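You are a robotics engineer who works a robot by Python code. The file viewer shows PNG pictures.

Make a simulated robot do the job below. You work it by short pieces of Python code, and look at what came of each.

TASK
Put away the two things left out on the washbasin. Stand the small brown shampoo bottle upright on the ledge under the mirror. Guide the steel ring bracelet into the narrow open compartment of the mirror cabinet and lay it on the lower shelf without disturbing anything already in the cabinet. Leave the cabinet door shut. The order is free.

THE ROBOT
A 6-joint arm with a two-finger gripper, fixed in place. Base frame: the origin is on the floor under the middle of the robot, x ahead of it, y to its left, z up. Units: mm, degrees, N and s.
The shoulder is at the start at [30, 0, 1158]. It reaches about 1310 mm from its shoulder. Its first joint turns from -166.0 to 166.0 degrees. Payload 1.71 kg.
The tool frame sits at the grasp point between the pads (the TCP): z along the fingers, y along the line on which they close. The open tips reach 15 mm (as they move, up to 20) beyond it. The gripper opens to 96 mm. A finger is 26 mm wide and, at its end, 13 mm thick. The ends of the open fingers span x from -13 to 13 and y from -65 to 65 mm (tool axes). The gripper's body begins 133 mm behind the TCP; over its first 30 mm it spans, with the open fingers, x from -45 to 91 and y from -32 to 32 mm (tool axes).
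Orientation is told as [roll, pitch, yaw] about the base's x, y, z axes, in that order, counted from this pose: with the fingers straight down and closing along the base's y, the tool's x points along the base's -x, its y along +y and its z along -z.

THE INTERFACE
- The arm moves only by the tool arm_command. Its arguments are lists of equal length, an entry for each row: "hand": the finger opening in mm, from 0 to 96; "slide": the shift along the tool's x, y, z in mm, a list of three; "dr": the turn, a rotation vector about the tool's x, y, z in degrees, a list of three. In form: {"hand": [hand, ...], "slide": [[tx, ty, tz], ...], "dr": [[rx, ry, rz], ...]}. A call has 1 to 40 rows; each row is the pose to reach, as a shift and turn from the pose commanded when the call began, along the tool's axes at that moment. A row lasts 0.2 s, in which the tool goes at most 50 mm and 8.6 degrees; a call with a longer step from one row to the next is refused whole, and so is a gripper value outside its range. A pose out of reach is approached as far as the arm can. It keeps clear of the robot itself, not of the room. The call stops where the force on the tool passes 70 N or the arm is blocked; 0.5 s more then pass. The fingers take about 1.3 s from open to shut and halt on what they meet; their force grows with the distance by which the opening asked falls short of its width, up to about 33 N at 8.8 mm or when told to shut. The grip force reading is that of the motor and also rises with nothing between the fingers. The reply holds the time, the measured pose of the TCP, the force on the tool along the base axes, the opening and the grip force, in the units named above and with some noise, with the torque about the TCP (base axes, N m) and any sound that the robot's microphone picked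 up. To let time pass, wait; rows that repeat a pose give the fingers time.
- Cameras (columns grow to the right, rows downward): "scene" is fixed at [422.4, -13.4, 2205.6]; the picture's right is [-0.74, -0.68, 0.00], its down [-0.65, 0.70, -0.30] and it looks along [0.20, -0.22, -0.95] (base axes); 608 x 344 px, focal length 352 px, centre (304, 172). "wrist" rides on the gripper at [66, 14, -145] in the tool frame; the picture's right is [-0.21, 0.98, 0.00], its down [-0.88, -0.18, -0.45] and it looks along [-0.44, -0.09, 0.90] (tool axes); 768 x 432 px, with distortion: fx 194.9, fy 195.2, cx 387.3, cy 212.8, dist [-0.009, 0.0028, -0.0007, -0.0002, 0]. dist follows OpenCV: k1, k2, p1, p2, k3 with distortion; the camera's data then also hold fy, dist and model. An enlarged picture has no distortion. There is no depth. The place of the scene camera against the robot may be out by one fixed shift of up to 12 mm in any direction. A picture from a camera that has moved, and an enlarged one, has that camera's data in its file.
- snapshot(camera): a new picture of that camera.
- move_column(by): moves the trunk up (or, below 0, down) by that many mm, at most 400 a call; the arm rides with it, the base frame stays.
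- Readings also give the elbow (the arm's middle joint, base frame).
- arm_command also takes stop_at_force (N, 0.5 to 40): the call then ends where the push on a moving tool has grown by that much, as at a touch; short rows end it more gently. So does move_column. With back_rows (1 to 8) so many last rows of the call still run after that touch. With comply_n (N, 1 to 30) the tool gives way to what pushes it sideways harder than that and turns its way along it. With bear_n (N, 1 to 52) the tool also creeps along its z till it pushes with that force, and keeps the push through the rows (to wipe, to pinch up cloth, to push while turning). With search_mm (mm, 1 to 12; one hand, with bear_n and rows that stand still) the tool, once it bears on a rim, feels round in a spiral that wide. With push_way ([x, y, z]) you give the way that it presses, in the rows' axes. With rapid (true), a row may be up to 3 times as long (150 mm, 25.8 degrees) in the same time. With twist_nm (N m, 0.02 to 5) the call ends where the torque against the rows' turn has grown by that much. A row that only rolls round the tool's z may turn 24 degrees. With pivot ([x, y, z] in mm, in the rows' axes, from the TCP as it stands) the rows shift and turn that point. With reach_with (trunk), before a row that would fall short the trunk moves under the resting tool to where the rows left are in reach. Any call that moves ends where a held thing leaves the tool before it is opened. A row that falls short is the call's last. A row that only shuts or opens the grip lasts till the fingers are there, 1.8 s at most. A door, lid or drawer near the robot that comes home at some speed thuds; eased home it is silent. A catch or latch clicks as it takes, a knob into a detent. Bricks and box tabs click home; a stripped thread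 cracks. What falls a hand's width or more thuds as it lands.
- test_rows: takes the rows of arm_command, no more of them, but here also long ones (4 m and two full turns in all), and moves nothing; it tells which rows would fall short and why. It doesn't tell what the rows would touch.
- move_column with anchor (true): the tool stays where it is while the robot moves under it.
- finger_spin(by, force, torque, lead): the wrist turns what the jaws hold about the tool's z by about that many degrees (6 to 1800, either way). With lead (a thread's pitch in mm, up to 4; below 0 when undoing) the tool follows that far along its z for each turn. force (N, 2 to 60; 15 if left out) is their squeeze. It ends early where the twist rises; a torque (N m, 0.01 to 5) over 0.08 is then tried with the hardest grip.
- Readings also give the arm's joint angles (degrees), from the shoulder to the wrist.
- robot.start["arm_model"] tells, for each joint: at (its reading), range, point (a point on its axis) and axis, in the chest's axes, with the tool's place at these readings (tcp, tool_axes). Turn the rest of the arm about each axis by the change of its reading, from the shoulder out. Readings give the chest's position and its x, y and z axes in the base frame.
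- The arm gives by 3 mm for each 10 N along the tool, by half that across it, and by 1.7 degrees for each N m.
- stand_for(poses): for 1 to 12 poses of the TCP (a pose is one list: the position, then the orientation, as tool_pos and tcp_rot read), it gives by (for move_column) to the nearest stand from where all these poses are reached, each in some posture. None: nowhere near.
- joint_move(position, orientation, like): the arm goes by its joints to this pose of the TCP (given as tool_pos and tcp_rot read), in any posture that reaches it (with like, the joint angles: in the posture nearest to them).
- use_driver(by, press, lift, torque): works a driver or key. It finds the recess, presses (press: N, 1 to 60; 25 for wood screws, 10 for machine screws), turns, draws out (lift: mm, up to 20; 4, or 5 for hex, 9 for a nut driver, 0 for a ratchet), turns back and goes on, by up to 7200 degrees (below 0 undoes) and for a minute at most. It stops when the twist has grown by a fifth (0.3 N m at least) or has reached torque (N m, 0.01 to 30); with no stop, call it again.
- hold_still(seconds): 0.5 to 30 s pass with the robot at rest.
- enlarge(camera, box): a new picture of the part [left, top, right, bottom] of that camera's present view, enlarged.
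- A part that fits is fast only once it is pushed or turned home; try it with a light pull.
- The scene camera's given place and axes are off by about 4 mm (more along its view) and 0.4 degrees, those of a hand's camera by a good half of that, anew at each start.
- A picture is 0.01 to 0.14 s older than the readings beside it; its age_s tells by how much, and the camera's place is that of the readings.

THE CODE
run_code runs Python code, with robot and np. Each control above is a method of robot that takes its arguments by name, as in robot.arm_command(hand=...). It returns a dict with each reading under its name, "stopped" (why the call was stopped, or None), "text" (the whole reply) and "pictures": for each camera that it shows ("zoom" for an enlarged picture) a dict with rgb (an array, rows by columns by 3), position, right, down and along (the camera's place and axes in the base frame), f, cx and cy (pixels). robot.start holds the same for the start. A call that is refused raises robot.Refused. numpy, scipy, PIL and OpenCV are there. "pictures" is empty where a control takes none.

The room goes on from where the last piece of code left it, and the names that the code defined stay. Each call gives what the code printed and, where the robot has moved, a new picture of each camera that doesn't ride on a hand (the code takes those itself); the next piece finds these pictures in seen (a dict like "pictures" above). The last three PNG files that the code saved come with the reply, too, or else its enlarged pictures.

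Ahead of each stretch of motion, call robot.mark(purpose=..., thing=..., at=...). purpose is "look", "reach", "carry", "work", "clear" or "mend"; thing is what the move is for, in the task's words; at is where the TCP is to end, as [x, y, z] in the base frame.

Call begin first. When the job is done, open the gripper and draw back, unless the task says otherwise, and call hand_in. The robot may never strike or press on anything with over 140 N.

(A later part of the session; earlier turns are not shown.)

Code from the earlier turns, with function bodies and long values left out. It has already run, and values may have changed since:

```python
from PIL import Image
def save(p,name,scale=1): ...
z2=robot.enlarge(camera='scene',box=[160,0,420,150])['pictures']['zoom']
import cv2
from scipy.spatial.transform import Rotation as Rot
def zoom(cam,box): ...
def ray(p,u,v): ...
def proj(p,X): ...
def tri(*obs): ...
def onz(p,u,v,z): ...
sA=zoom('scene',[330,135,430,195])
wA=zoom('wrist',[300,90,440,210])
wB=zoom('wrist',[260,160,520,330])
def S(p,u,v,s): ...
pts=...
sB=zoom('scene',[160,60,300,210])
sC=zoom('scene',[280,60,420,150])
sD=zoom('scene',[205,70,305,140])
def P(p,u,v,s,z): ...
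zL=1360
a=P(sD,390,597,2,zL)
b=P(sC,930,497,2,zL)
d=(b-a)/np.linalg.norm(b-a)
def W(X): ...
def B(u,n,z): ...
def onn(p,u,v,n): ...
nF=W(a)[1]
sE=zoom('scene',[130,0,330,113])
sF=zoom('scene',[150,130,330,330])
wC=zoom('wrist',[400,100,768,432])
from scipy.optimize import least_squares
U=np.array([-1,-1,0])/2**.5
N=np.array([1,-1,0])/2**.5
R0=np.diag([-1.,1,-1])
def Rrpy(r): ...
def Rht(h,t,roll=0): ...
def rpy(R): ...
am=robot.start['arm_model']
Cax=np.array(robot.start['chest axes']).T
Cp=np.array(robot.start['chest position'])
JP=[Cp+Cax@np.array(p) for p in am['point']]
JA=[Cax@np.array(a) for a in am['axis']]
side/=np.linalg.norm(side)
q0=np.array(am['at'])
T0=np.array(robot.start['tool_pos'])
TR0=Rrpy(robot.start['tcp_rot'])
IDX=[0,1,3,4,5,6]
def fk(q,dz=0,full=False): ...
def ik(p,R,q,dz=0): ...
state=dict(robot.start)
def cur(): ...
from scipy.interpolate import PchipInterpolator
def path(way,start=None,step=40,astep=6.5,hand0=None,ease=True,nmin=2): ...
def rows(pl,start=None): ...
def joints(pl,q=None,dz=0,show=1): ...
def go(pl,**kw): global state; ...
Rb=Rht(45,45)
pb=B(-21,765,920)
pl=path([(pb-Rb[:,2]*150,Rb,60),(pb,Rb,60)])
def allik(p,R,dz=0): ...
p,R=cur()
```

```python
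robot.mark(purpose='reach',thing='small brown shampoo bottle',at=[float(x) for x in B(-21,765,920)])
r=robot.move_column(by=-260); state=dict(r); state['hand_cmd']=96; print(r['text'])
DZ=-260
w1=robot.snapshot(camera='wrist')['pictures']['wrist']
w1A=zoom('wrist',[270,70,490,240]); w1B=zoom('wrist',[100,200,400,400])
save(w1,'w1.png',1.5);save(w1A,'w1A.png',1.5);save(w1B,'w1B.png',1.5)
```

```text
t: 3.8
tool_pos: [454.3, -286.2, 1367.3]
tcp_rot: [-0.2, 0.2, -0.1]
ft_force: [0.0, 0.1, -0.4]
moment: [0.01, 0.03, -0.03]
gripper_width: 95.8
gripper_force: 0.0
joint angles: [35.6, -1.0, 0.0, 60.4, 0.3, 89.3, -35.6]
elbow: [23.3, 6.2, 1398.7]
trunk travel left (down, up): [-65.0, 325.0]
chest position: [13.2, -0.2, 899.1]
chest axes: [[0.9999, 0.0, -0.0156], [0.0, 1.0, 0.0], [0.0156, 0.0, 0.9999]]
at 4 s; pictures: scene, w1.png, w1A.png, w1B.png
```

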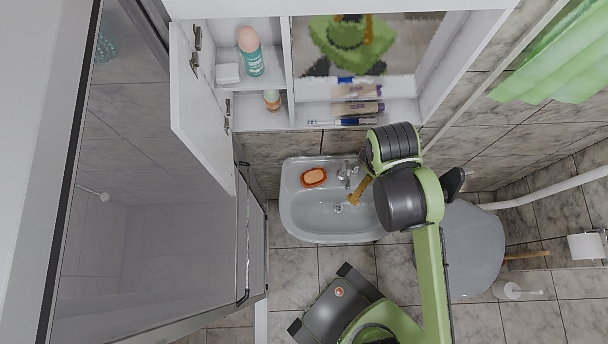

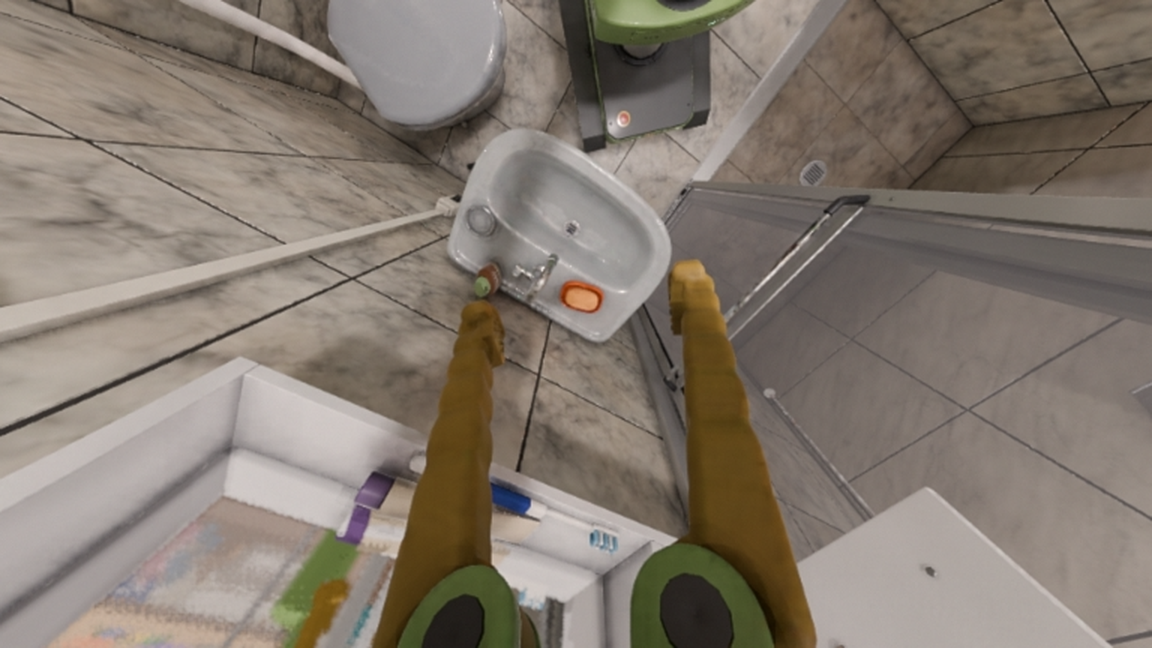

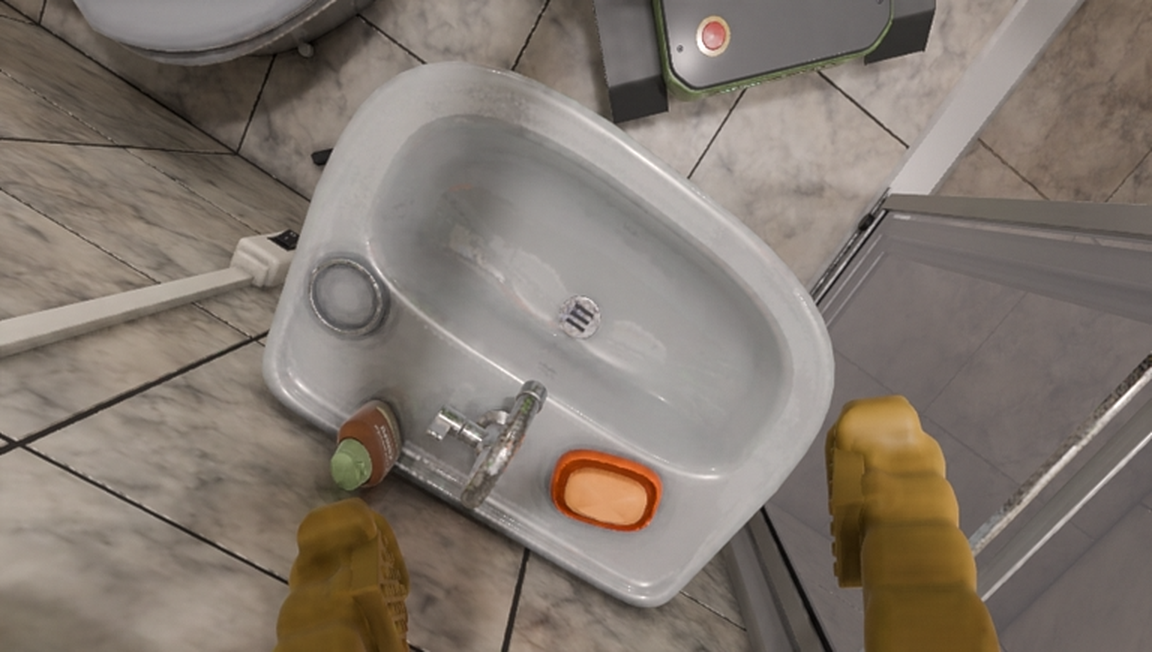

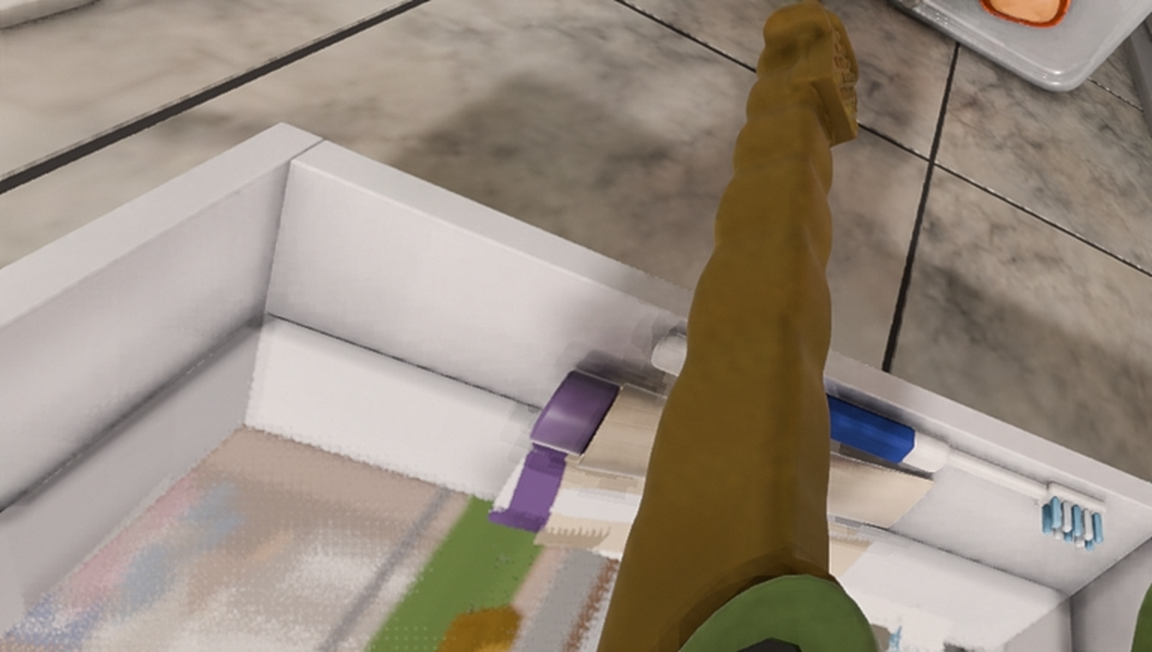

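```python
def T(name,*obs):
    X,res=tri(*obs);print(name,W(X),res);return W(X)
sG=zoom('scene',[350,75,450,135]); save(sG,'sG.png',2)
T('ledge FR top',S(wB,192,58,1.5),S(w1B,291,160,1.5))
T('ledge BR',S(wB,143,166,1.5),S(w1B,266,313,1.5))
T('ledge BL',S(wB,599,402,1.5),S(w1B,1070,597,1.5))
T('bristle',S(wB,598,315,1.5),S(w1B,1072,520,1.5))
T('door corner',S(wB,1020,241,1.5),S(w1,926,487,1.5))
T('door screw',S(wB,1006,326,1.5),S(w1,930,571,1.5))
T('ring',S(wA,401,266,1.5),S(w1A,345,298,1.5))
T('cap',S(wA,406,441,1.5),S(w1A,347,470,1.5))
T('drain',S(wA,646,294,1.5),S(w1A,579,317,1.5))
T('cap3',S(wA,406,441,1.5),S(w1A,347,470,1.5),S(sA,477,178,2))
T('ring3',S(wA,401,266,1.5),S(w1A,345,298,1.5),S(sA,677,527,2))
T('rail base',S(wC,643,54,1.5),S(w1,866,199,1.5))
w1C=zoom('wrist',[295,125,365,205]); save(w1C,'w1C.png',1.5)
```

```text
ledge FR top [  34.4  675.9 1364.3] [0.4, 0.4]
ledge BR [  36.7  757.2 1360.8] [0.7, 0.7]
ledge BL [-295.1  756.9 1363.4] [0.2, 0.2]
bristle [-249.5  691.3 1371.7] [0.3, 0.3]
door corner [-450.5  505.9 1354.9] [0.2, 0.2]
door screw [-451.5  548.3 1397.1] [0.3, 0.3]
ring [ 59.1 668.3 834.1] [0.5, 0.5]
cap [-18.5 763.7 931.6] [1.0, 1.0]
drain [-128.5  590.9  702.7] [0.8, 0.8]
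cap3 [-14.6 783.7 898.9] [8.2, 3.0, 11.1]
ring3 [ 54.9 668.4 855.1] [5.0, 5.8, 10.7]
rail base [-521.9  225.3  956. ] [0.4, 0.4]
at 4 s; pictures: sG.png, w1C.png
```

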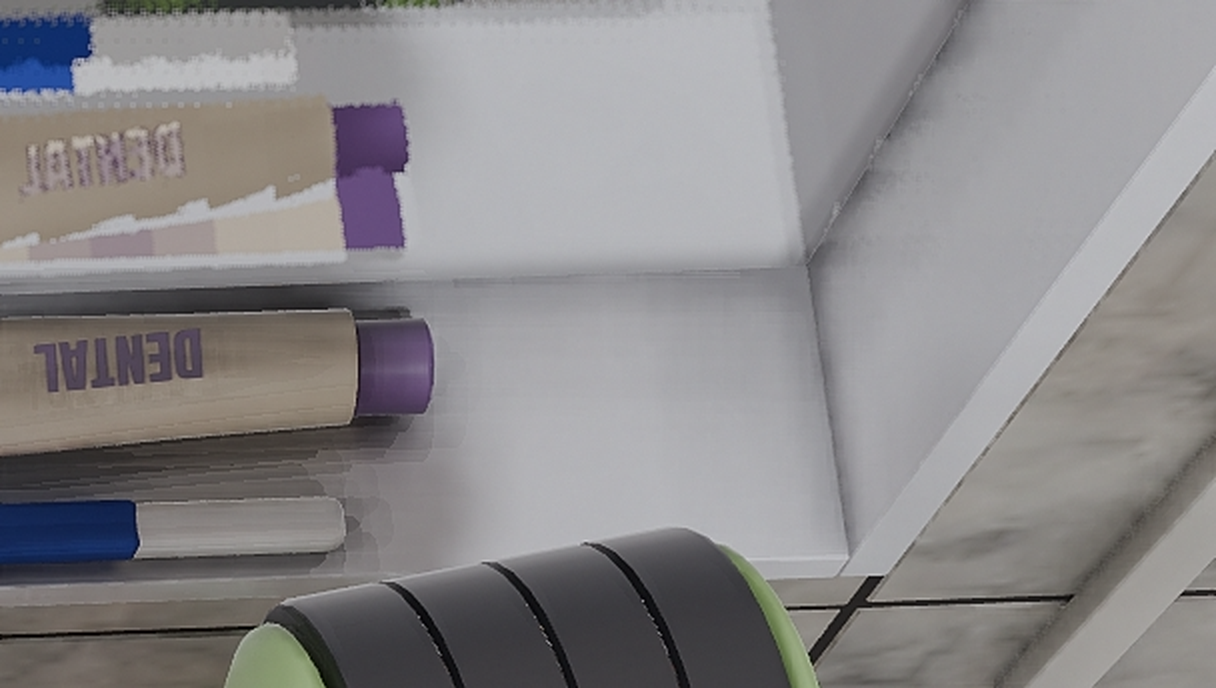

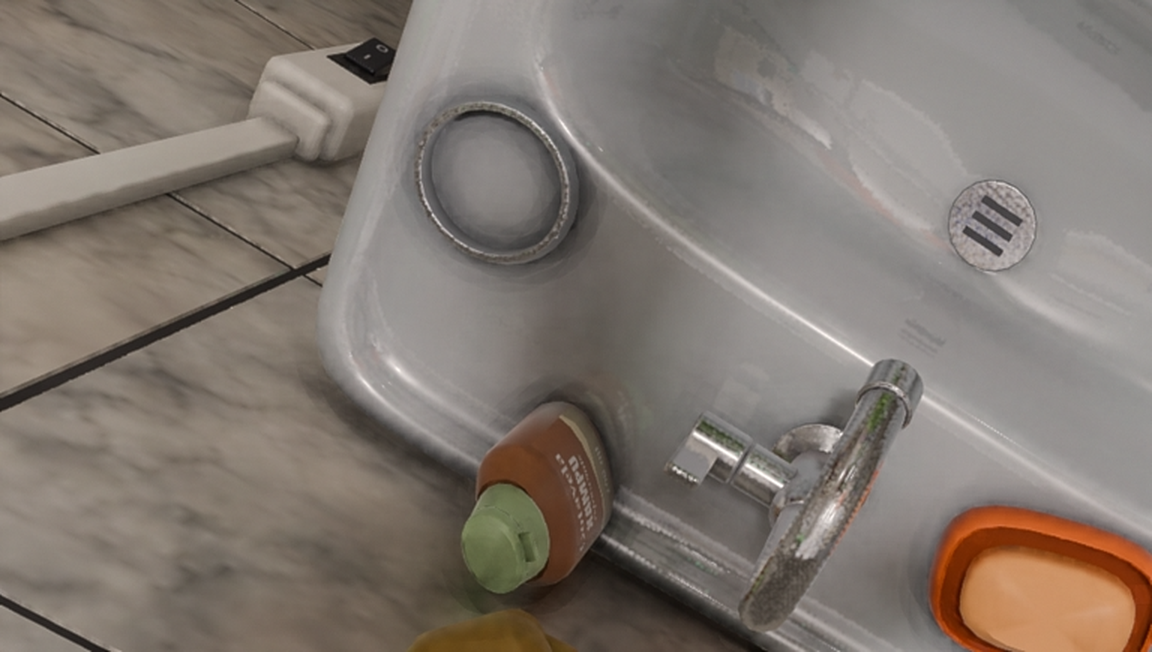

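```python
Rb=Rht(45,45); pb=B(-18,763,888)
pl=path([(pb-Rb[:,2]*140,Rb,66)])
q=joints(pl,dz=DZ,show=3)
print(robot.test_rows(**rows(pl))['text'])
go(pl)
w2=robot.snapshot(camera='wrist')['pictures']['wrist']
w2A=zoom('wrist',[290,130,500,330])
save(w2,'w2.png',1.5);save(w2A,'w2A.png',1.5)
```

```text
0 [-114.   528.5 1356.4] [ 36.8  -2.   62.2   1.2  87.1 -36.8] 0.0 elbow [ -19.     4.4 1397.5] wrist [ -91.   503.8 1615.8]
3 [ -70.   572.  1258.6] [ 46.3  -5.6  77.6  10.7  67.7 -49.5] 0.0 elbow [ -22.6  -27.4 1395.4] wrist [ -10.5  511.1 1505.9]
6 [ -26.1  615.6 1160.8] [ 55.1  -4.9  89.5  26.4  52.3 -69.3] 0.0 elbow [ -28.9  -20.3 1396. ] wrist [  67.6  520.9 1385.9]
9 [  17.8  659.1 1063.1] [ 62.7   0.8  97.6  50.5  43.9 -98.3] 0.0 elbow [ -19.4   28.2 1397.8] wrist [ 141.8  534.5 1256.7]
12 [ 52. 693. 987.] [  67.4    8.8  100.8   71.1   44.7 -123.5] 0.0 elbow [   7.6   92.  1392. ] wrist [ 196.1  548.6 1150.6]
every row is in reach
t: 7.4
tool_pos: [453.1, -526.9, 986.5]
tcp_rot: [0.1, -45.1, 0.2]
ft_force: [-0.3, 0.0, 0.2]
moment: [0.0, 0.0, -0.01]
gripper_width: 66.7
gripper_force: 0.0
joint angles: [66.7, 8.2, 0.0, 119.0, 43.7, 73.7, -73.5]
elbow: [56.2, -66.2, 1394.2]
joints allow a turn about the tool's z of: [240.0, -100.0]
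trunk travel left (down, up): [-65.0, 325.0]
chest position: [13.1, -0.1, 899.0]
chest axes: [[0.9999, 0.0, -0.0155], [0.0, 1.0, -0.0002], [0.0155, 0.0002, 0.9999]]
W [ 52.2 693.  986.5] target [ 52. 693. 987.] stopped None
at 7 s; pictures: scene, w2.png, w2A.png
```

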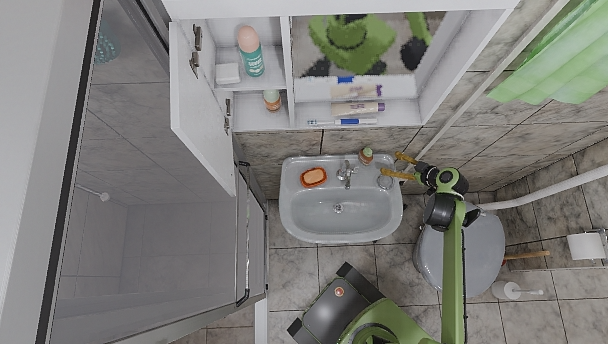

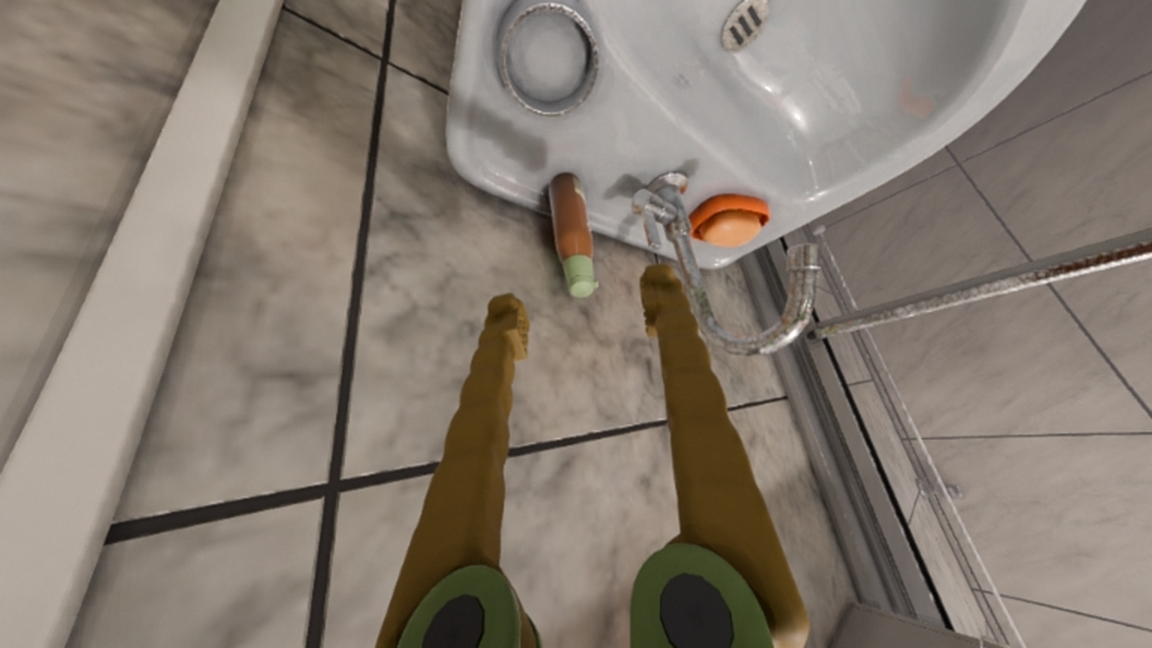

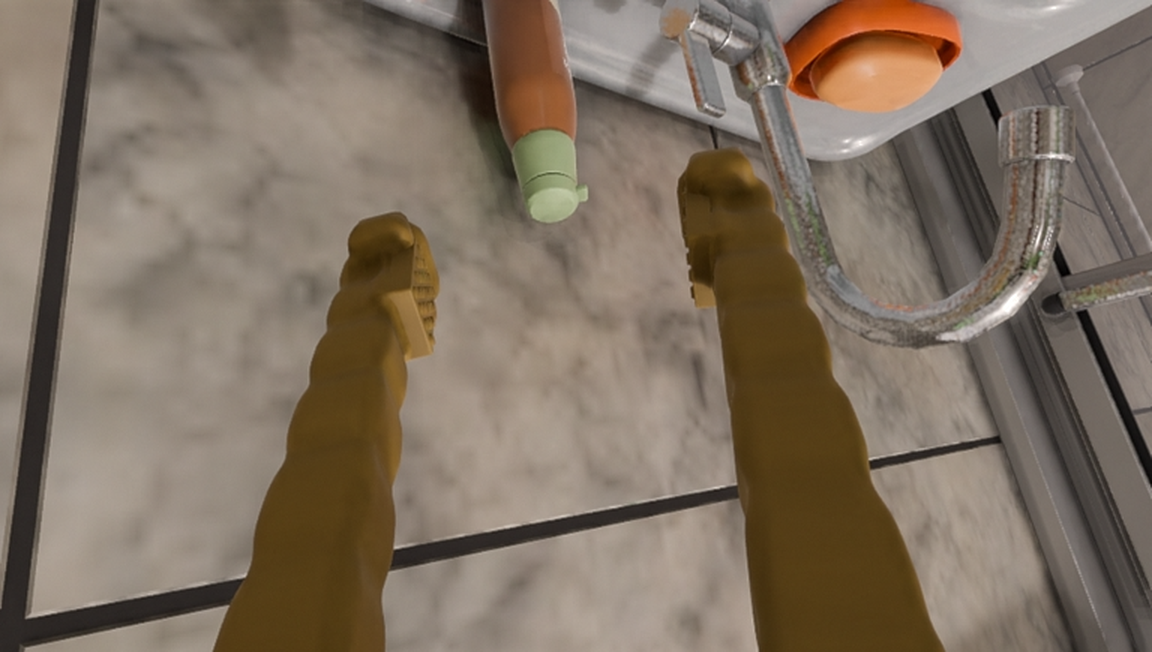

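```python
w2B=zoom('wrist',[330,105,440,205]); w2C=zoom('wrist',[310,0,440,85]); sH=zoom('scene',[345,140,415,195])
save(w2B,'w2B.png',1.5);save(w2C,'w2C.png',1.5);save(sH,'sH.png',2)
print(w2['position'],W(w2['position']))
```

```text
[ 303.9 -512.3 1042.3] [ 147.4  577.1 1042.3]
at 7 s; pictures: w2B.png, w2C.png, sH.png
```

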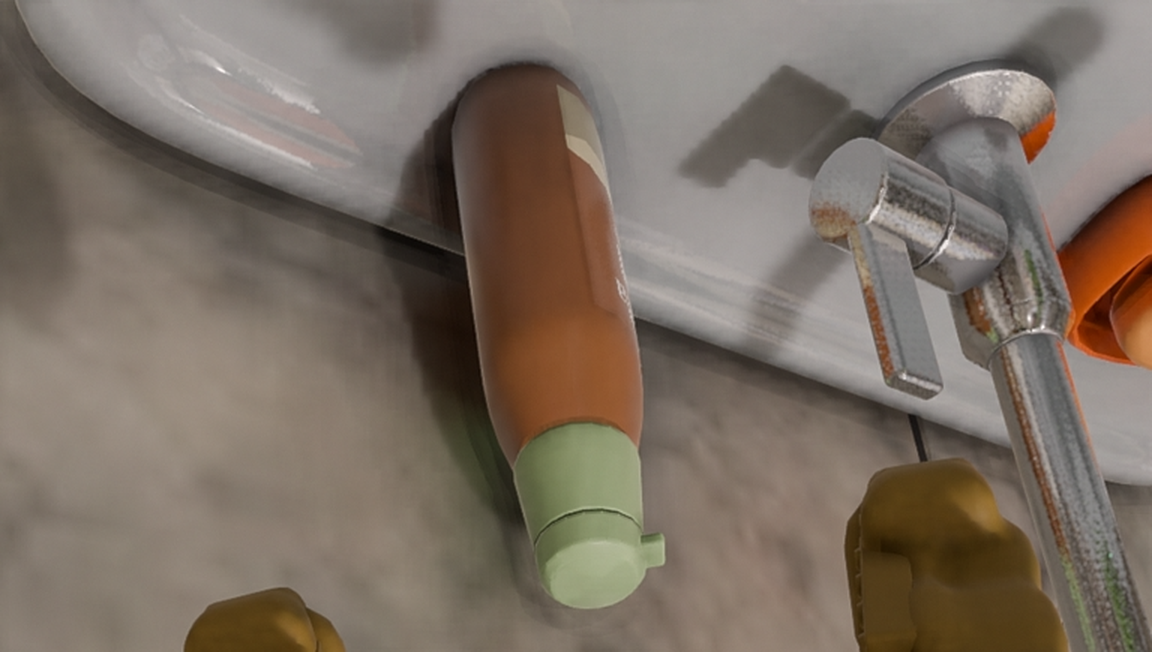

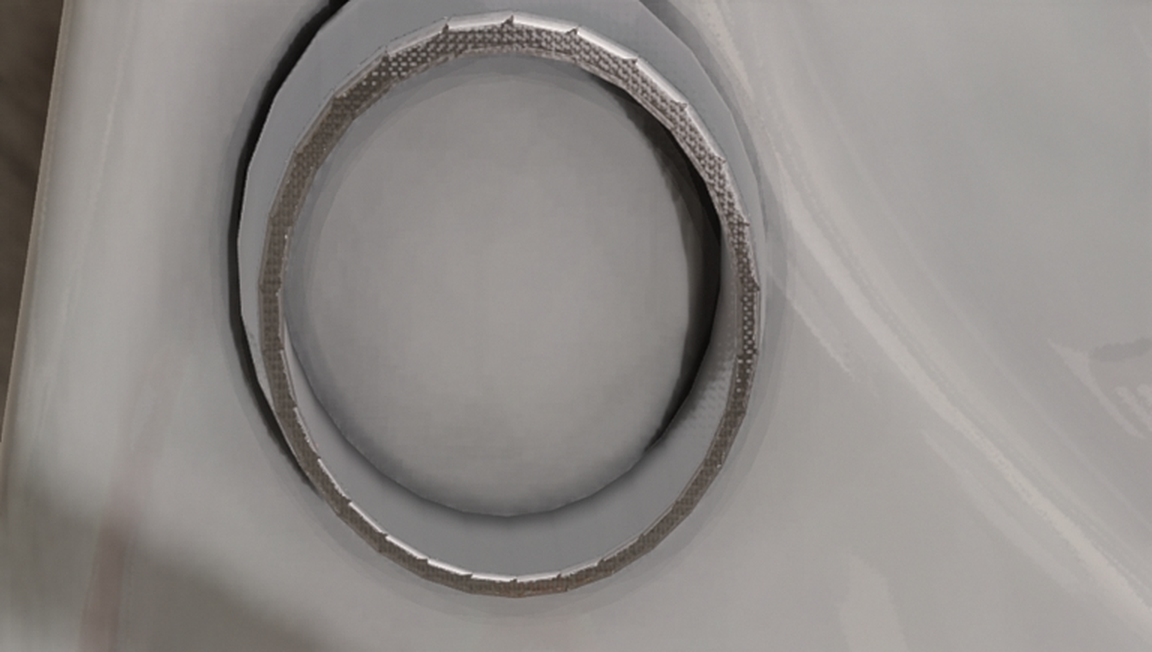

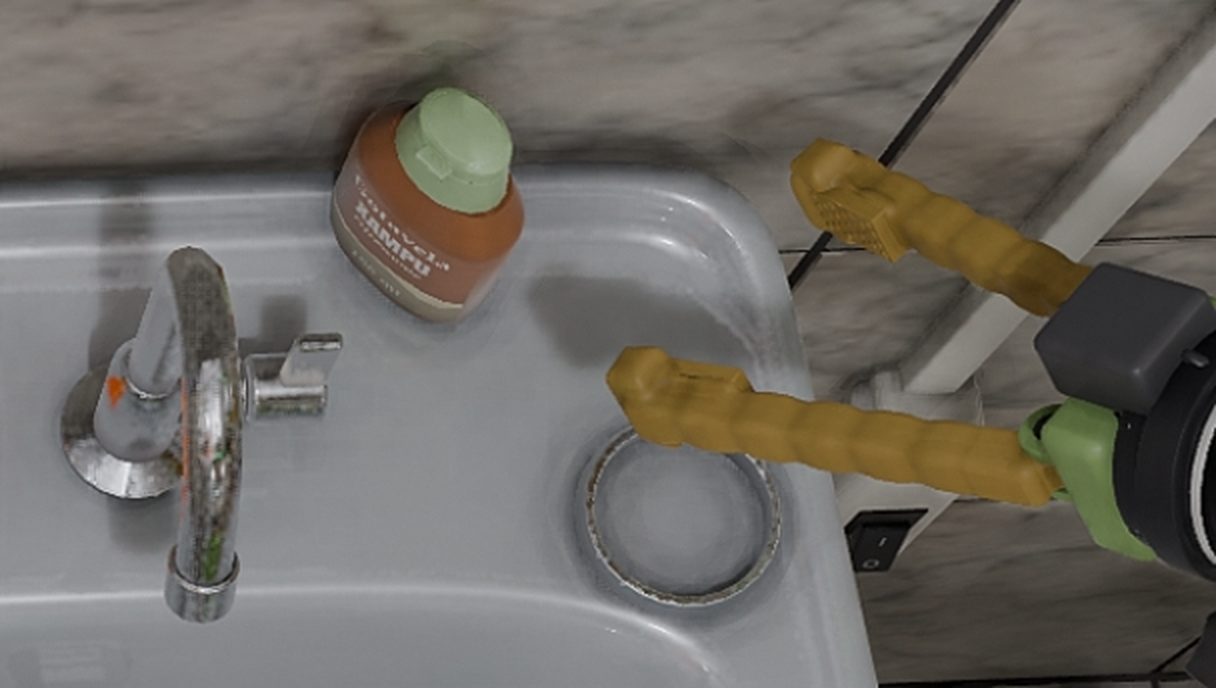

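```python
obs_top=[(w2C,1.5,[(511,11),(447,17),(578,23),(637,55),(686,100),(724,154),(750,218),(762,286),(758,356),(744,415),(722,468),(690,517),(651,552),(608,580),(562,593),(515,598),(468,593),(423,576),(382,550),(345,515),(311,467),(283,410),(264,348),(259,284),(267,213),(292,150),(330,94),(384,47)]),
(w1C,1.5,[(478,101),(416,175),(520,265),(570,195),(447,237),(548,135),(432,122),(560,238)]),
(wA,1.5,[(398,224),(362,262),(403,308),(440,270)])]
def resid(x):
    r=[]
    for p,s,pp in obs_top:
        for u,v in pp:
            X=P(p,u,v,s,x[2]); r.append((np.hypot(X[0]-x[0],X[1]-x[1])-x[3])*(1 if p is w2C else 0.7))
    return r
s=least_squares(resid,[430,-510,835,33]); print('ring top',s.x,W(s.x[:3]),np.std(s.fun)); ringc=s.x.copy()
# inner top radius and inner bottom edge
for u,v in [(511,50),(515,575),(281,290),(737,290)]: print('inner top r',np.linalg.norm(P(w2C,u,v,1.5,ringc[2])[:2]-ringc[:2]))
for z in (826,824,822,820,818,816):
    print(z,[round(np.linalg.norm(P(w2C,u,v,1.5,z)[:2]-ringc[:2]),1) for u,v in [(510,517),(400,483),(620,472),(690,380),(330,405)]],[round(np.linalg.norm(P(w2C,u,v,1.5,z)[:2]-ringc[:2]),1) for u,v in [(238,240),(272,100),(692,50)]])
cap=T('cap',S(wA,406,441,1.5),S(w1C,489,552,1.5),S(w2B,592,572,1.5))
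T('tab',S(w1C,531,546,1.5),S(w2B,655,540,1.5))
T('lever tip',S(w1C,682,474,1.5),S(w2B,915,390,1.5))
# bottle silhouette in the plane through its axis, across the approach direction
C=B(*cap)
def onplane(p,u,v,s,X0,nrm):
    o,d=ray(*S(p,u,v,s));return o+d*((X0-o)@nrm)/(d@nrm)
for l,r_ in [((453,130),(598,130)),((464,260),(626,260)),((482,370),(642,370)),((514,465),(641,450))]:
    a=onplane(w2B,*l,1.5,C,np.array([1,0,0.]));b=onplane(w2B,*r_,1.5,C,np.array([1,0,0.]));print(a,b,np.linalg.norm(a-b))
print('C',C)
print('base near end',P(w2B,520,63,1.5,820))
# long axis from the scene picture
for z,(a,b) in [(905,((378,105),(512,245))),(932,((432,91),(500,170)))]:
    A_=P(sH,*a,2,z);B_=P(sH,*b,2,z);print(A_,B_,np.linalg.norm(A_-B_),np.degrees(np.arctan2(*(A_-B_)[[1,0]])))
print('scene ring',W(P(sH,684,509,2,ringc[2])),'scene cap',W(P(sH,466,130,2,cap[2])))
print('wall', T('tile x',S(w1,348,275,1.5),S(w2,385,60,1.5)))
```

```text
ring top [ 432.  -517.4  823.2   32.2] [ 60.4 671.3 823.2] 0.43434252379189536
inner top r 29.08087198037439
inner top r 28.93392480747688
inner top r 29.63853427976227
inner top r 28.86298664354037
826 [np.float64(18.9), np.float64(21.7), np.float64(18.9), np.float64(22.5), np.float64(25.0)] [np.float64(35.5), np.float64(37.3), np.float64(36.3)]
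824 [np.float64(20.2), np.float64(22.5), np.float64(20.1), np.float64(23.0), np.float64(25.3)] [np.float64(35.2), np.float64(36.7), np.float64(35.8)]
822 [np.float64(21.5), np.float64(23.4), np.float64(21.2), np.float64(23.6), np.float64(25.6)] [np.float64(34.9), np.float64(36.1), np.float64(35.3)]
820 [np.float64(22.8), np.float64(24.3), np.float64(22.4), np.float64(24.3), np.float64(25.9)] [np.float64(34.7), np.float64(35.5), np.float64(34.8)]
818 [np.float64(24.2), np.float64(25.2), np.float64(23.6), np.float64(25.0), np.float64(26.4)] [np.float64(34.5), np.float64(35.0), np.float64(34.4)]
816 [np.float64(25.5), np.float64(26.2), np.float64(24.9), np.float64(25.7), np.float64(26.8)] [np.float64(34.3), np.float64(34.4), np.float64(33.9)]
cap [-16.9 766.8 927.3] [1.7, 1.7, 0.3]
tab [-29.3 759.9 921. ] [0.8, 0.8]
lever tip [-64.6 709.1 903.4] [0.3, 0.3]
[ 554.2 -546.6  801.3] [ 554.2 -511.3  811.4] 36.754680778417836
[ 554.2 -548.5  840.2] [ 554.2 -510.6  850.2] 39.214759089111
[ 554.2 -548.   871.3] [ 554.2 -511.7  880.2] 37.313274092383665
[ 554.2 -543.8  897.4] [ 554.2 -515.3  900.3] 28.710971674720344
C [ 554.2 -530.2  927.3]
base near end [ 520.4 -525.3  820. ]
[ 596.3 -539.6  905. ] [ 535.4 -531.8  905. ] 61.463558938341684 -7.229390402887324
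[ 583.4 -543.6  932. ] [ 551.3 -537.6  932. ] 32.643518774729 -10.539203734792595
scene ring [ 62.5 689.2 823.2] scene cap [-17.9 785.3 927.3]
tile x [ 136.7  673.7 1066.3] [94.5, 94.5]
wall [ 136.7  673.7 1066.3]
at 7 s; pictures: none, as the robot has not moved
```

```python
T('tile x',S(w1,352,277,1.5),S(w2,333,487,1.5))
T('tile x',S(w1A,22,445,1.5),S(w2,333,487,1.5))
T('tile x low',S(w1C,296,271,1.5),S(w2,385,60,1.5))
w2D=zoom('wrist',[410,140,480,230]); save(w2D,'w2D.png',1.5)
w2E=zoom('wrist',[300,170,380,260]); save(w2E,'w2E.png',1.5)
def draw(p,name,pts,s=1.5,col=(255,0,0)):
    im=cv2.resize(np.ascontiguousarray(p['rgb']).astype(np.uint8),None,fx=s,fy=s,interpolation=cv2.INTER_CUBIC)
    for X in pts:
        u,v=(proj(p,X)+0.5)*s-0.5
        if abs(u)<5000 and abs(v)<5000: cv2.circle(im,(int(round(u)),int(round(v))),3,col,-1)
    Image.fromarray(im).save(name)
p,R=cur()
fp=[p+R@np.array([x,y,z]) for x in (-13,13) for y in (-33.3,33.3) for z in (-15,0,15)]
draw(w2A,'d.png',fp)
```

```text
tile x [ 151.5  796.6 1056.1] [0.6, 0.6]
tile x [ 149.9  799.  1055.5] [1.2, 1.2]
tile x low [148.7 796.9 707.3] [1.3, 1.3]
at 7 s; pictures: w2D.png, w2E.png, d.png
```

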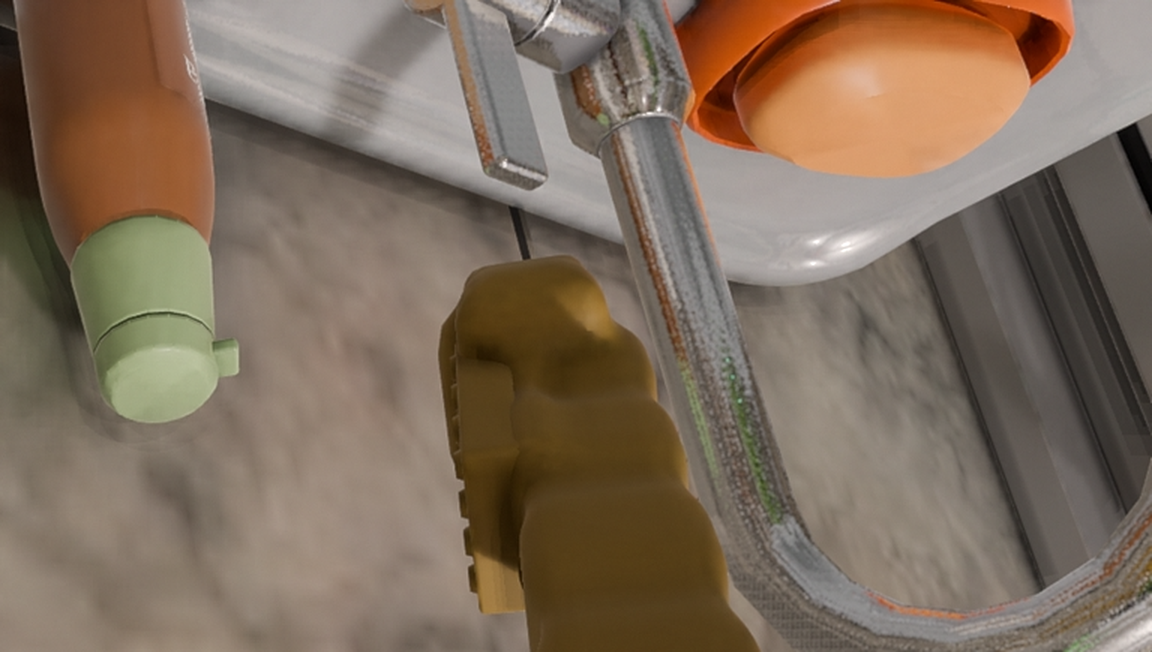

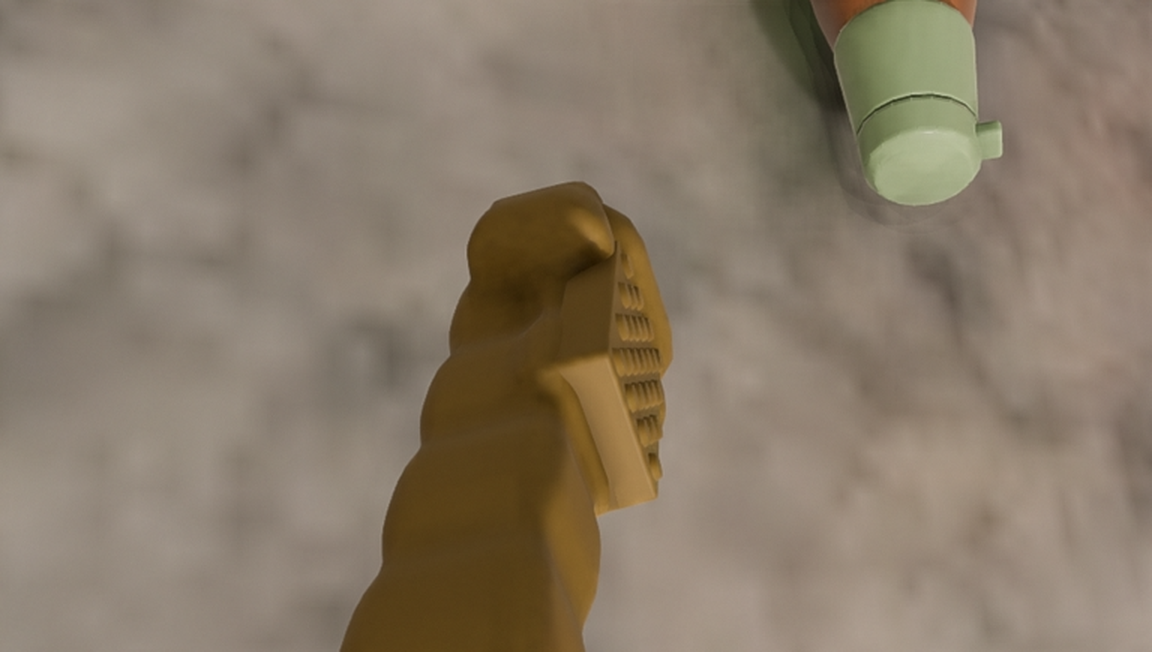

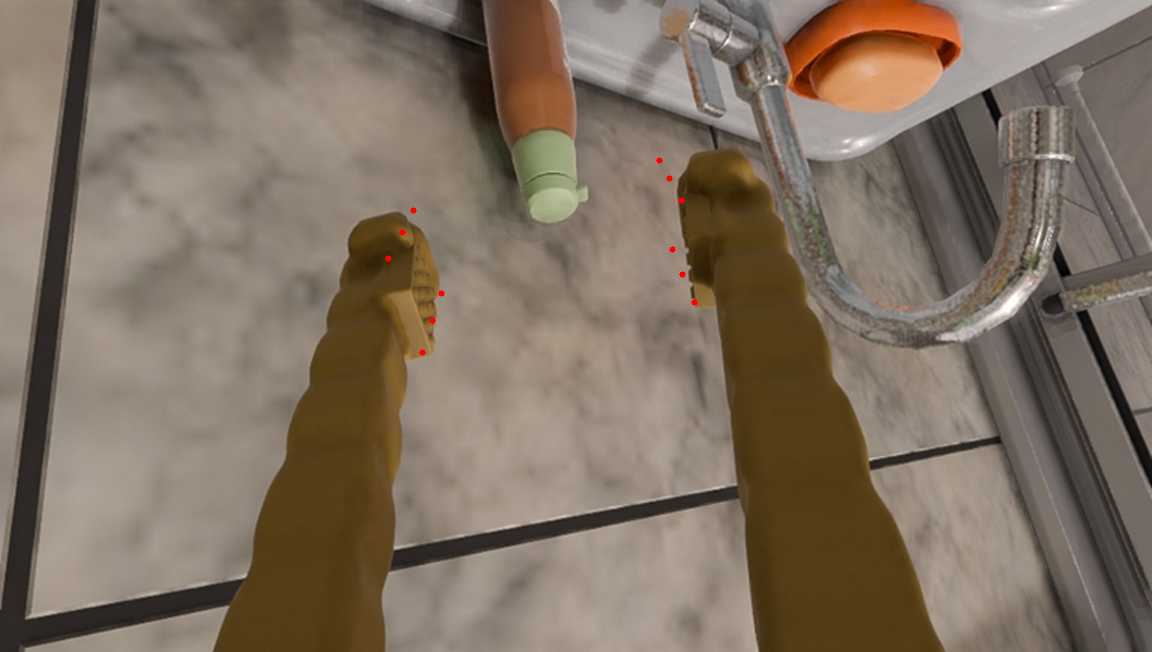

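```python
p,R=cur()
for nm,pp,uv in (('-y rear vertex',w2E,(657,497)),('+y rear vertex',w2D,(481,611))):
    X=onplane(pp,*uv,1.5,p,R[:,0]);print(nm,R.T@(X-p))
Rb=Rht(30,45); fw=np.array([Rb[0,2],Rb[1,2],0]);fw/=np.linalg.norm(fw)
axis=np.array([554.,-530.5,866])
pb=axis-fw*8+Rb[:,1]*0.5
pl=path([(pb-Rb[:,2]*50,Rb,48)],step=30)
go(pl)
w3=robot.snapshot(camera='wrist')['pictures']['wrist']
w3A=zoom('wrist',[320,130,470,280]); sI=zoom('scene',[345,135,415,190])
save(w3A,'w3A.png',1.5);save(sI,'sI.png',2)
```

```text
-y rear vertex [  0.  -22.8 -37.8]
+y rear vertex [ -0.   30.4 -38.3]
t: 9.4
tool_pos: [512.4, -518.8, 900.1]
tcp_rot: [0.1, -45.1, -15.3]
ft_force: [0.0, -0.4, 0.5]
moment: [0.04, 0.01, 0.0]
gripper_width: 47.8
gripper_force: 0.0
joint angles: [58.1, 12.4, 0.0, 131.0, 35.4, 58.3, -53.2]
elbow: [87.9, -90.5, 1386.7]
joints allow a turn about the tool's z of: [220.0, -120.0]
trunk travel left (down, up): [-65.0, 325.0]
chest position: [13.2, -0.2, 899.0]
chest axes: [[0.9999, 0.0, -0.0156], [0.0, 1.0, 0.0], [0.0156, 0.0, 0.9999]]
W [  4.5 729.2 900.1] target [  4.6 729.1 901.4] stopped None
at 9 s; pictures: scene, w3A.png, sI.png
```

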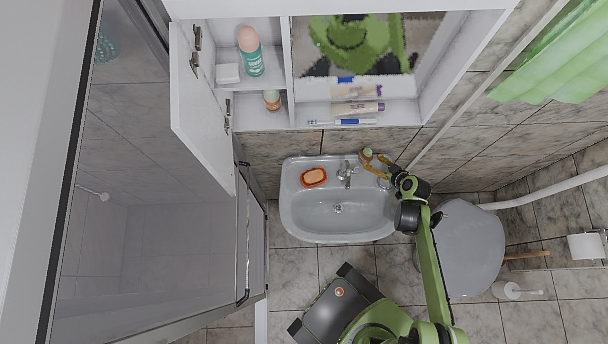

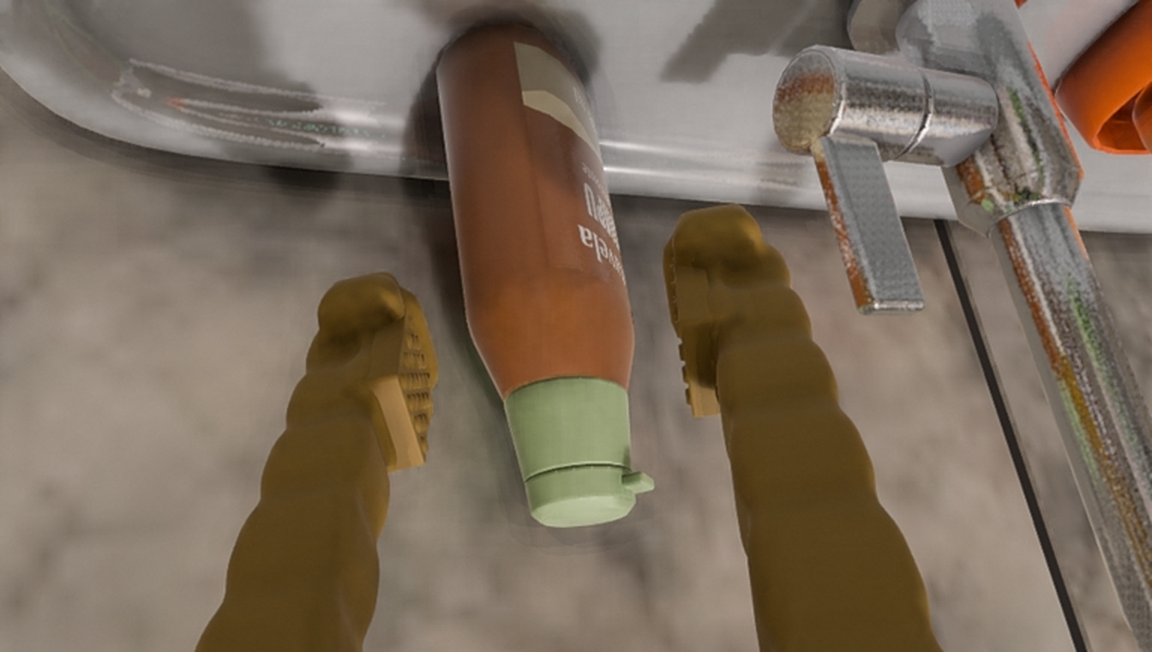

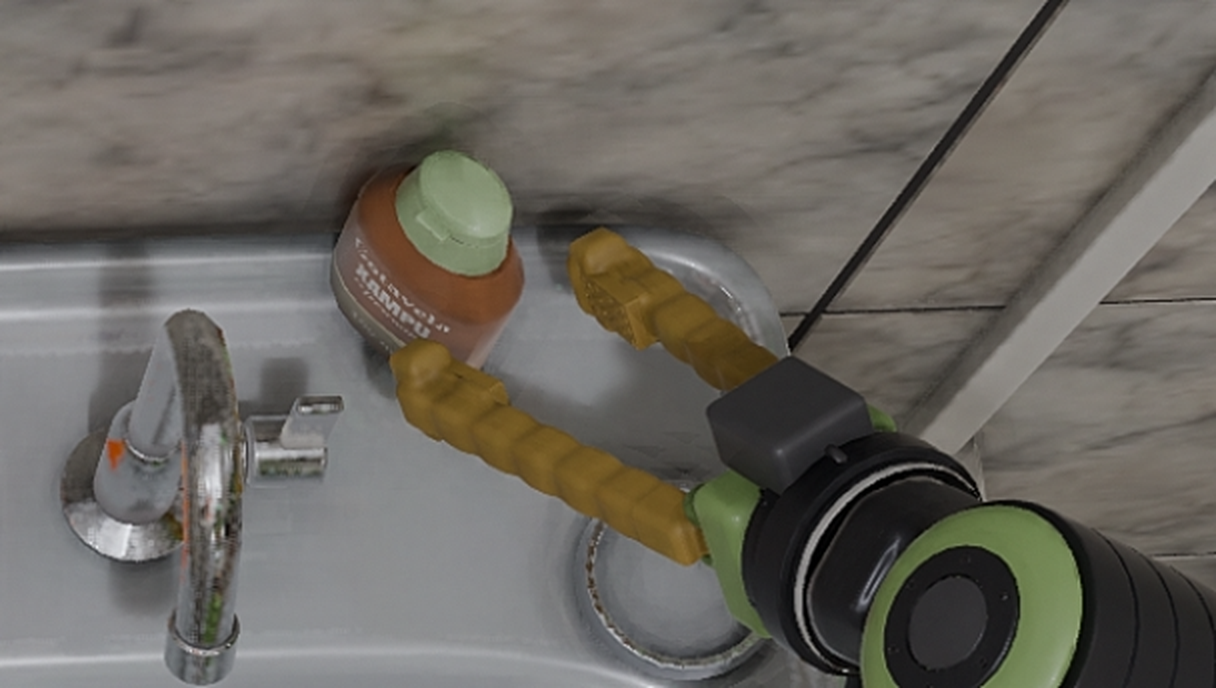

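```python
R2=Rrpy([0.1,-45.1,0.2]);p2=np.array([453.1,-526.9,986.5])
for z in (-16,-19,-22,-25):
    out=[]
    for pp,uv in ((w2E,(609,350)),(w2D,(458,459)),(w2E,(657,497)),(w2D,(481,611))):
        out.append(R2.T@(onplane(pp,*uv,1.5,p2+R2[:,2]*z,R2[:,2])-p2))
    print(z,*out)
p,R=cur()
print('cap',T('cap',S(w1C,489,552,1.5),S(w2B,592,572,1.5),S(w3A,584,508,1.5)))
T('tab',S(w1C,531,546,1.5),S(w2B,655,540,1.5),S(w3A,643,482,1.5))
T('lever tip',S(w1C,682,474,1.5),S(w2B,915,390,1.5),S(w3A,892,308,1.5))
for l,r_ in [((437,85),(592,95)),((452,200),(607,190)),((466,315),(632,300)),((505,400),(629,388))]:
    a=onplane(w3A,*l,1.5,axis,fw);b=onplane(w3A,*r_,1.5,axis,fw);print((a-p)@R[:,1],(b-p)@R[:,1],a[2],b[2])
for z in (-19,):
    for uv in ((398,376),(424,464),(679,323),(693,415)): print(R.T@(onplane(w3A,*uv,1.5,p+R[:,2]*z,R[:,2])-p))
```

```text
-16 [  5.1 -30.1 -16. ] [  4.1  33.2 -16. ] [-13.4 -30.5 -16. ] [-13.8  33.6 -16. ]
-19 [  6.5 -29.1 -19. ] [  5.6  32.8 -19. ] [-11.5 -29.5 -19. ] [-11.9  33.1 -19. ]
-22 [  7.9 -28.  -22. ] [  7.   32.4 -22. ] [ -9.7 -28.4 -22. ] [-10.1  32.7 -22. ]
-25 [  9.3 -27.  -25. ] [  8.4  32.  -25. ] [ -7.9 -27.3 -25. ] [ -8.2  32.3 -25. ]
cap [-17.3 768.3 926.7] [0.9, 0.5, 0.4]
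cap [-17.3 768.3 926.7]
tab [-29.  759.2 922.4] [0.6, 1.4, 0.9]
lever tip [-64.7 709.4 902.5] [0.3, 0.8, 0.6]
-21.172830416461128 19.98906988070318 805.3743075925527 819.3883235573298
-21.10527650193449 19.035707214418036 841.6993017393181 848.2018060947211
-21.295494638135526 19.837435010968793 874.5088352702987 879.1480512838472
-14.502795092060213 15.147112242061649 898.1558993294026 900.8818927564593
[  6.4 -22.7 -19. ]
[-11.5 -23.2 -19. ]
[  6.3  25.  -19. ]
[-11.4  25.  -19. ]
at 9 s; pictures: none, as the robot has not moved
```

```python
axis=np.array([555.,-531.,866])
p,R=cur()
pb=axis-fw*8; pb=pb-Rb[:,1]*((pb-p)@Rb[:,1])
print(pb,W(pb))
r=go(path([(pb,Rb,48)],step=14),stop_at_force=5)
if r['stopped'] is None:
    p,R=cur()
    r=go([(p,R,41),(p,R,31),(p,R,31)])
w4=robot.snapshot(camera='wrist')['pictures']['wrist']
w4A=zoom('wrist',[310,110,480,310]); sJ=zoom('scene',[345,135,415,190])
save(w4A,'w4A.png',1.5);save(sJ,'sJ.png',2)
```

```text
[ 547.5 -528.2  866. ] [-13.6 760.6 866. ]
t: 11.8
tool_pos: [548.8, -529.4, 867.5]
tcp_rot: [0.1, -45.1, -15.3]
ft_force: [-0.5, 0.1, -0.6]
moment: [0.03, -0.03, 0.02]
gripper_width: 47.8
gripper_force: 0.0
joint angles: [55.7, 18.0, 0.0, 134.5, 34.2, 57.0, -50.9]
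elbow: [118.0, -129.0, 1372.1]
joints allow a turn about the tool's z of: [220.0, -120.0]
trunk travel left (down, up): [-65.0, 325.0]
chest position: [13.4, -0.4, 899.0]
chest axes: [[0.9999, 0.0, -0.0158], [0.0, 1.0, 0.0002], [0.0158, -0.0002, 0.9999]]
W [-13.7 762.4 867.5] target [-13.6 760.6 866. ] stopped None
t: 13.0
tool_pos: [547.3, -529.1, 867.1]
tcp_rot: [0.1, -45.1, -15.3]
ft_force: [0.0, 1.8, 1.3]
mean force: [0.13, 0.16, 0.39]
moment: [0.06, 0.0, 0.02]
gripper_width: 35.5
gripper_force: 12.5
joint angles: [55.7, 17.9, 0.0, 134.4, 34.2, 57.0, -50.8]
elbow: [118.0, -129.0, 1372.1]
joints allow a turn about the tool's z of: [220.0, -120.0]
trunk travel left (down, up): [-65.0, 325.0]
chest position: [13.2, -0.2, 899.0]
chest axes: [[0.9999, 0.0, -0.0156], [0.0, 1.0, 0.0], [0.0156, 0.0, 0.9999]]
W [-12.9 761.1 867.1] target [-13.7 762.4 867.5] stopped None
at 13 s; pictures: scene, w4A.png, sJ.png
```

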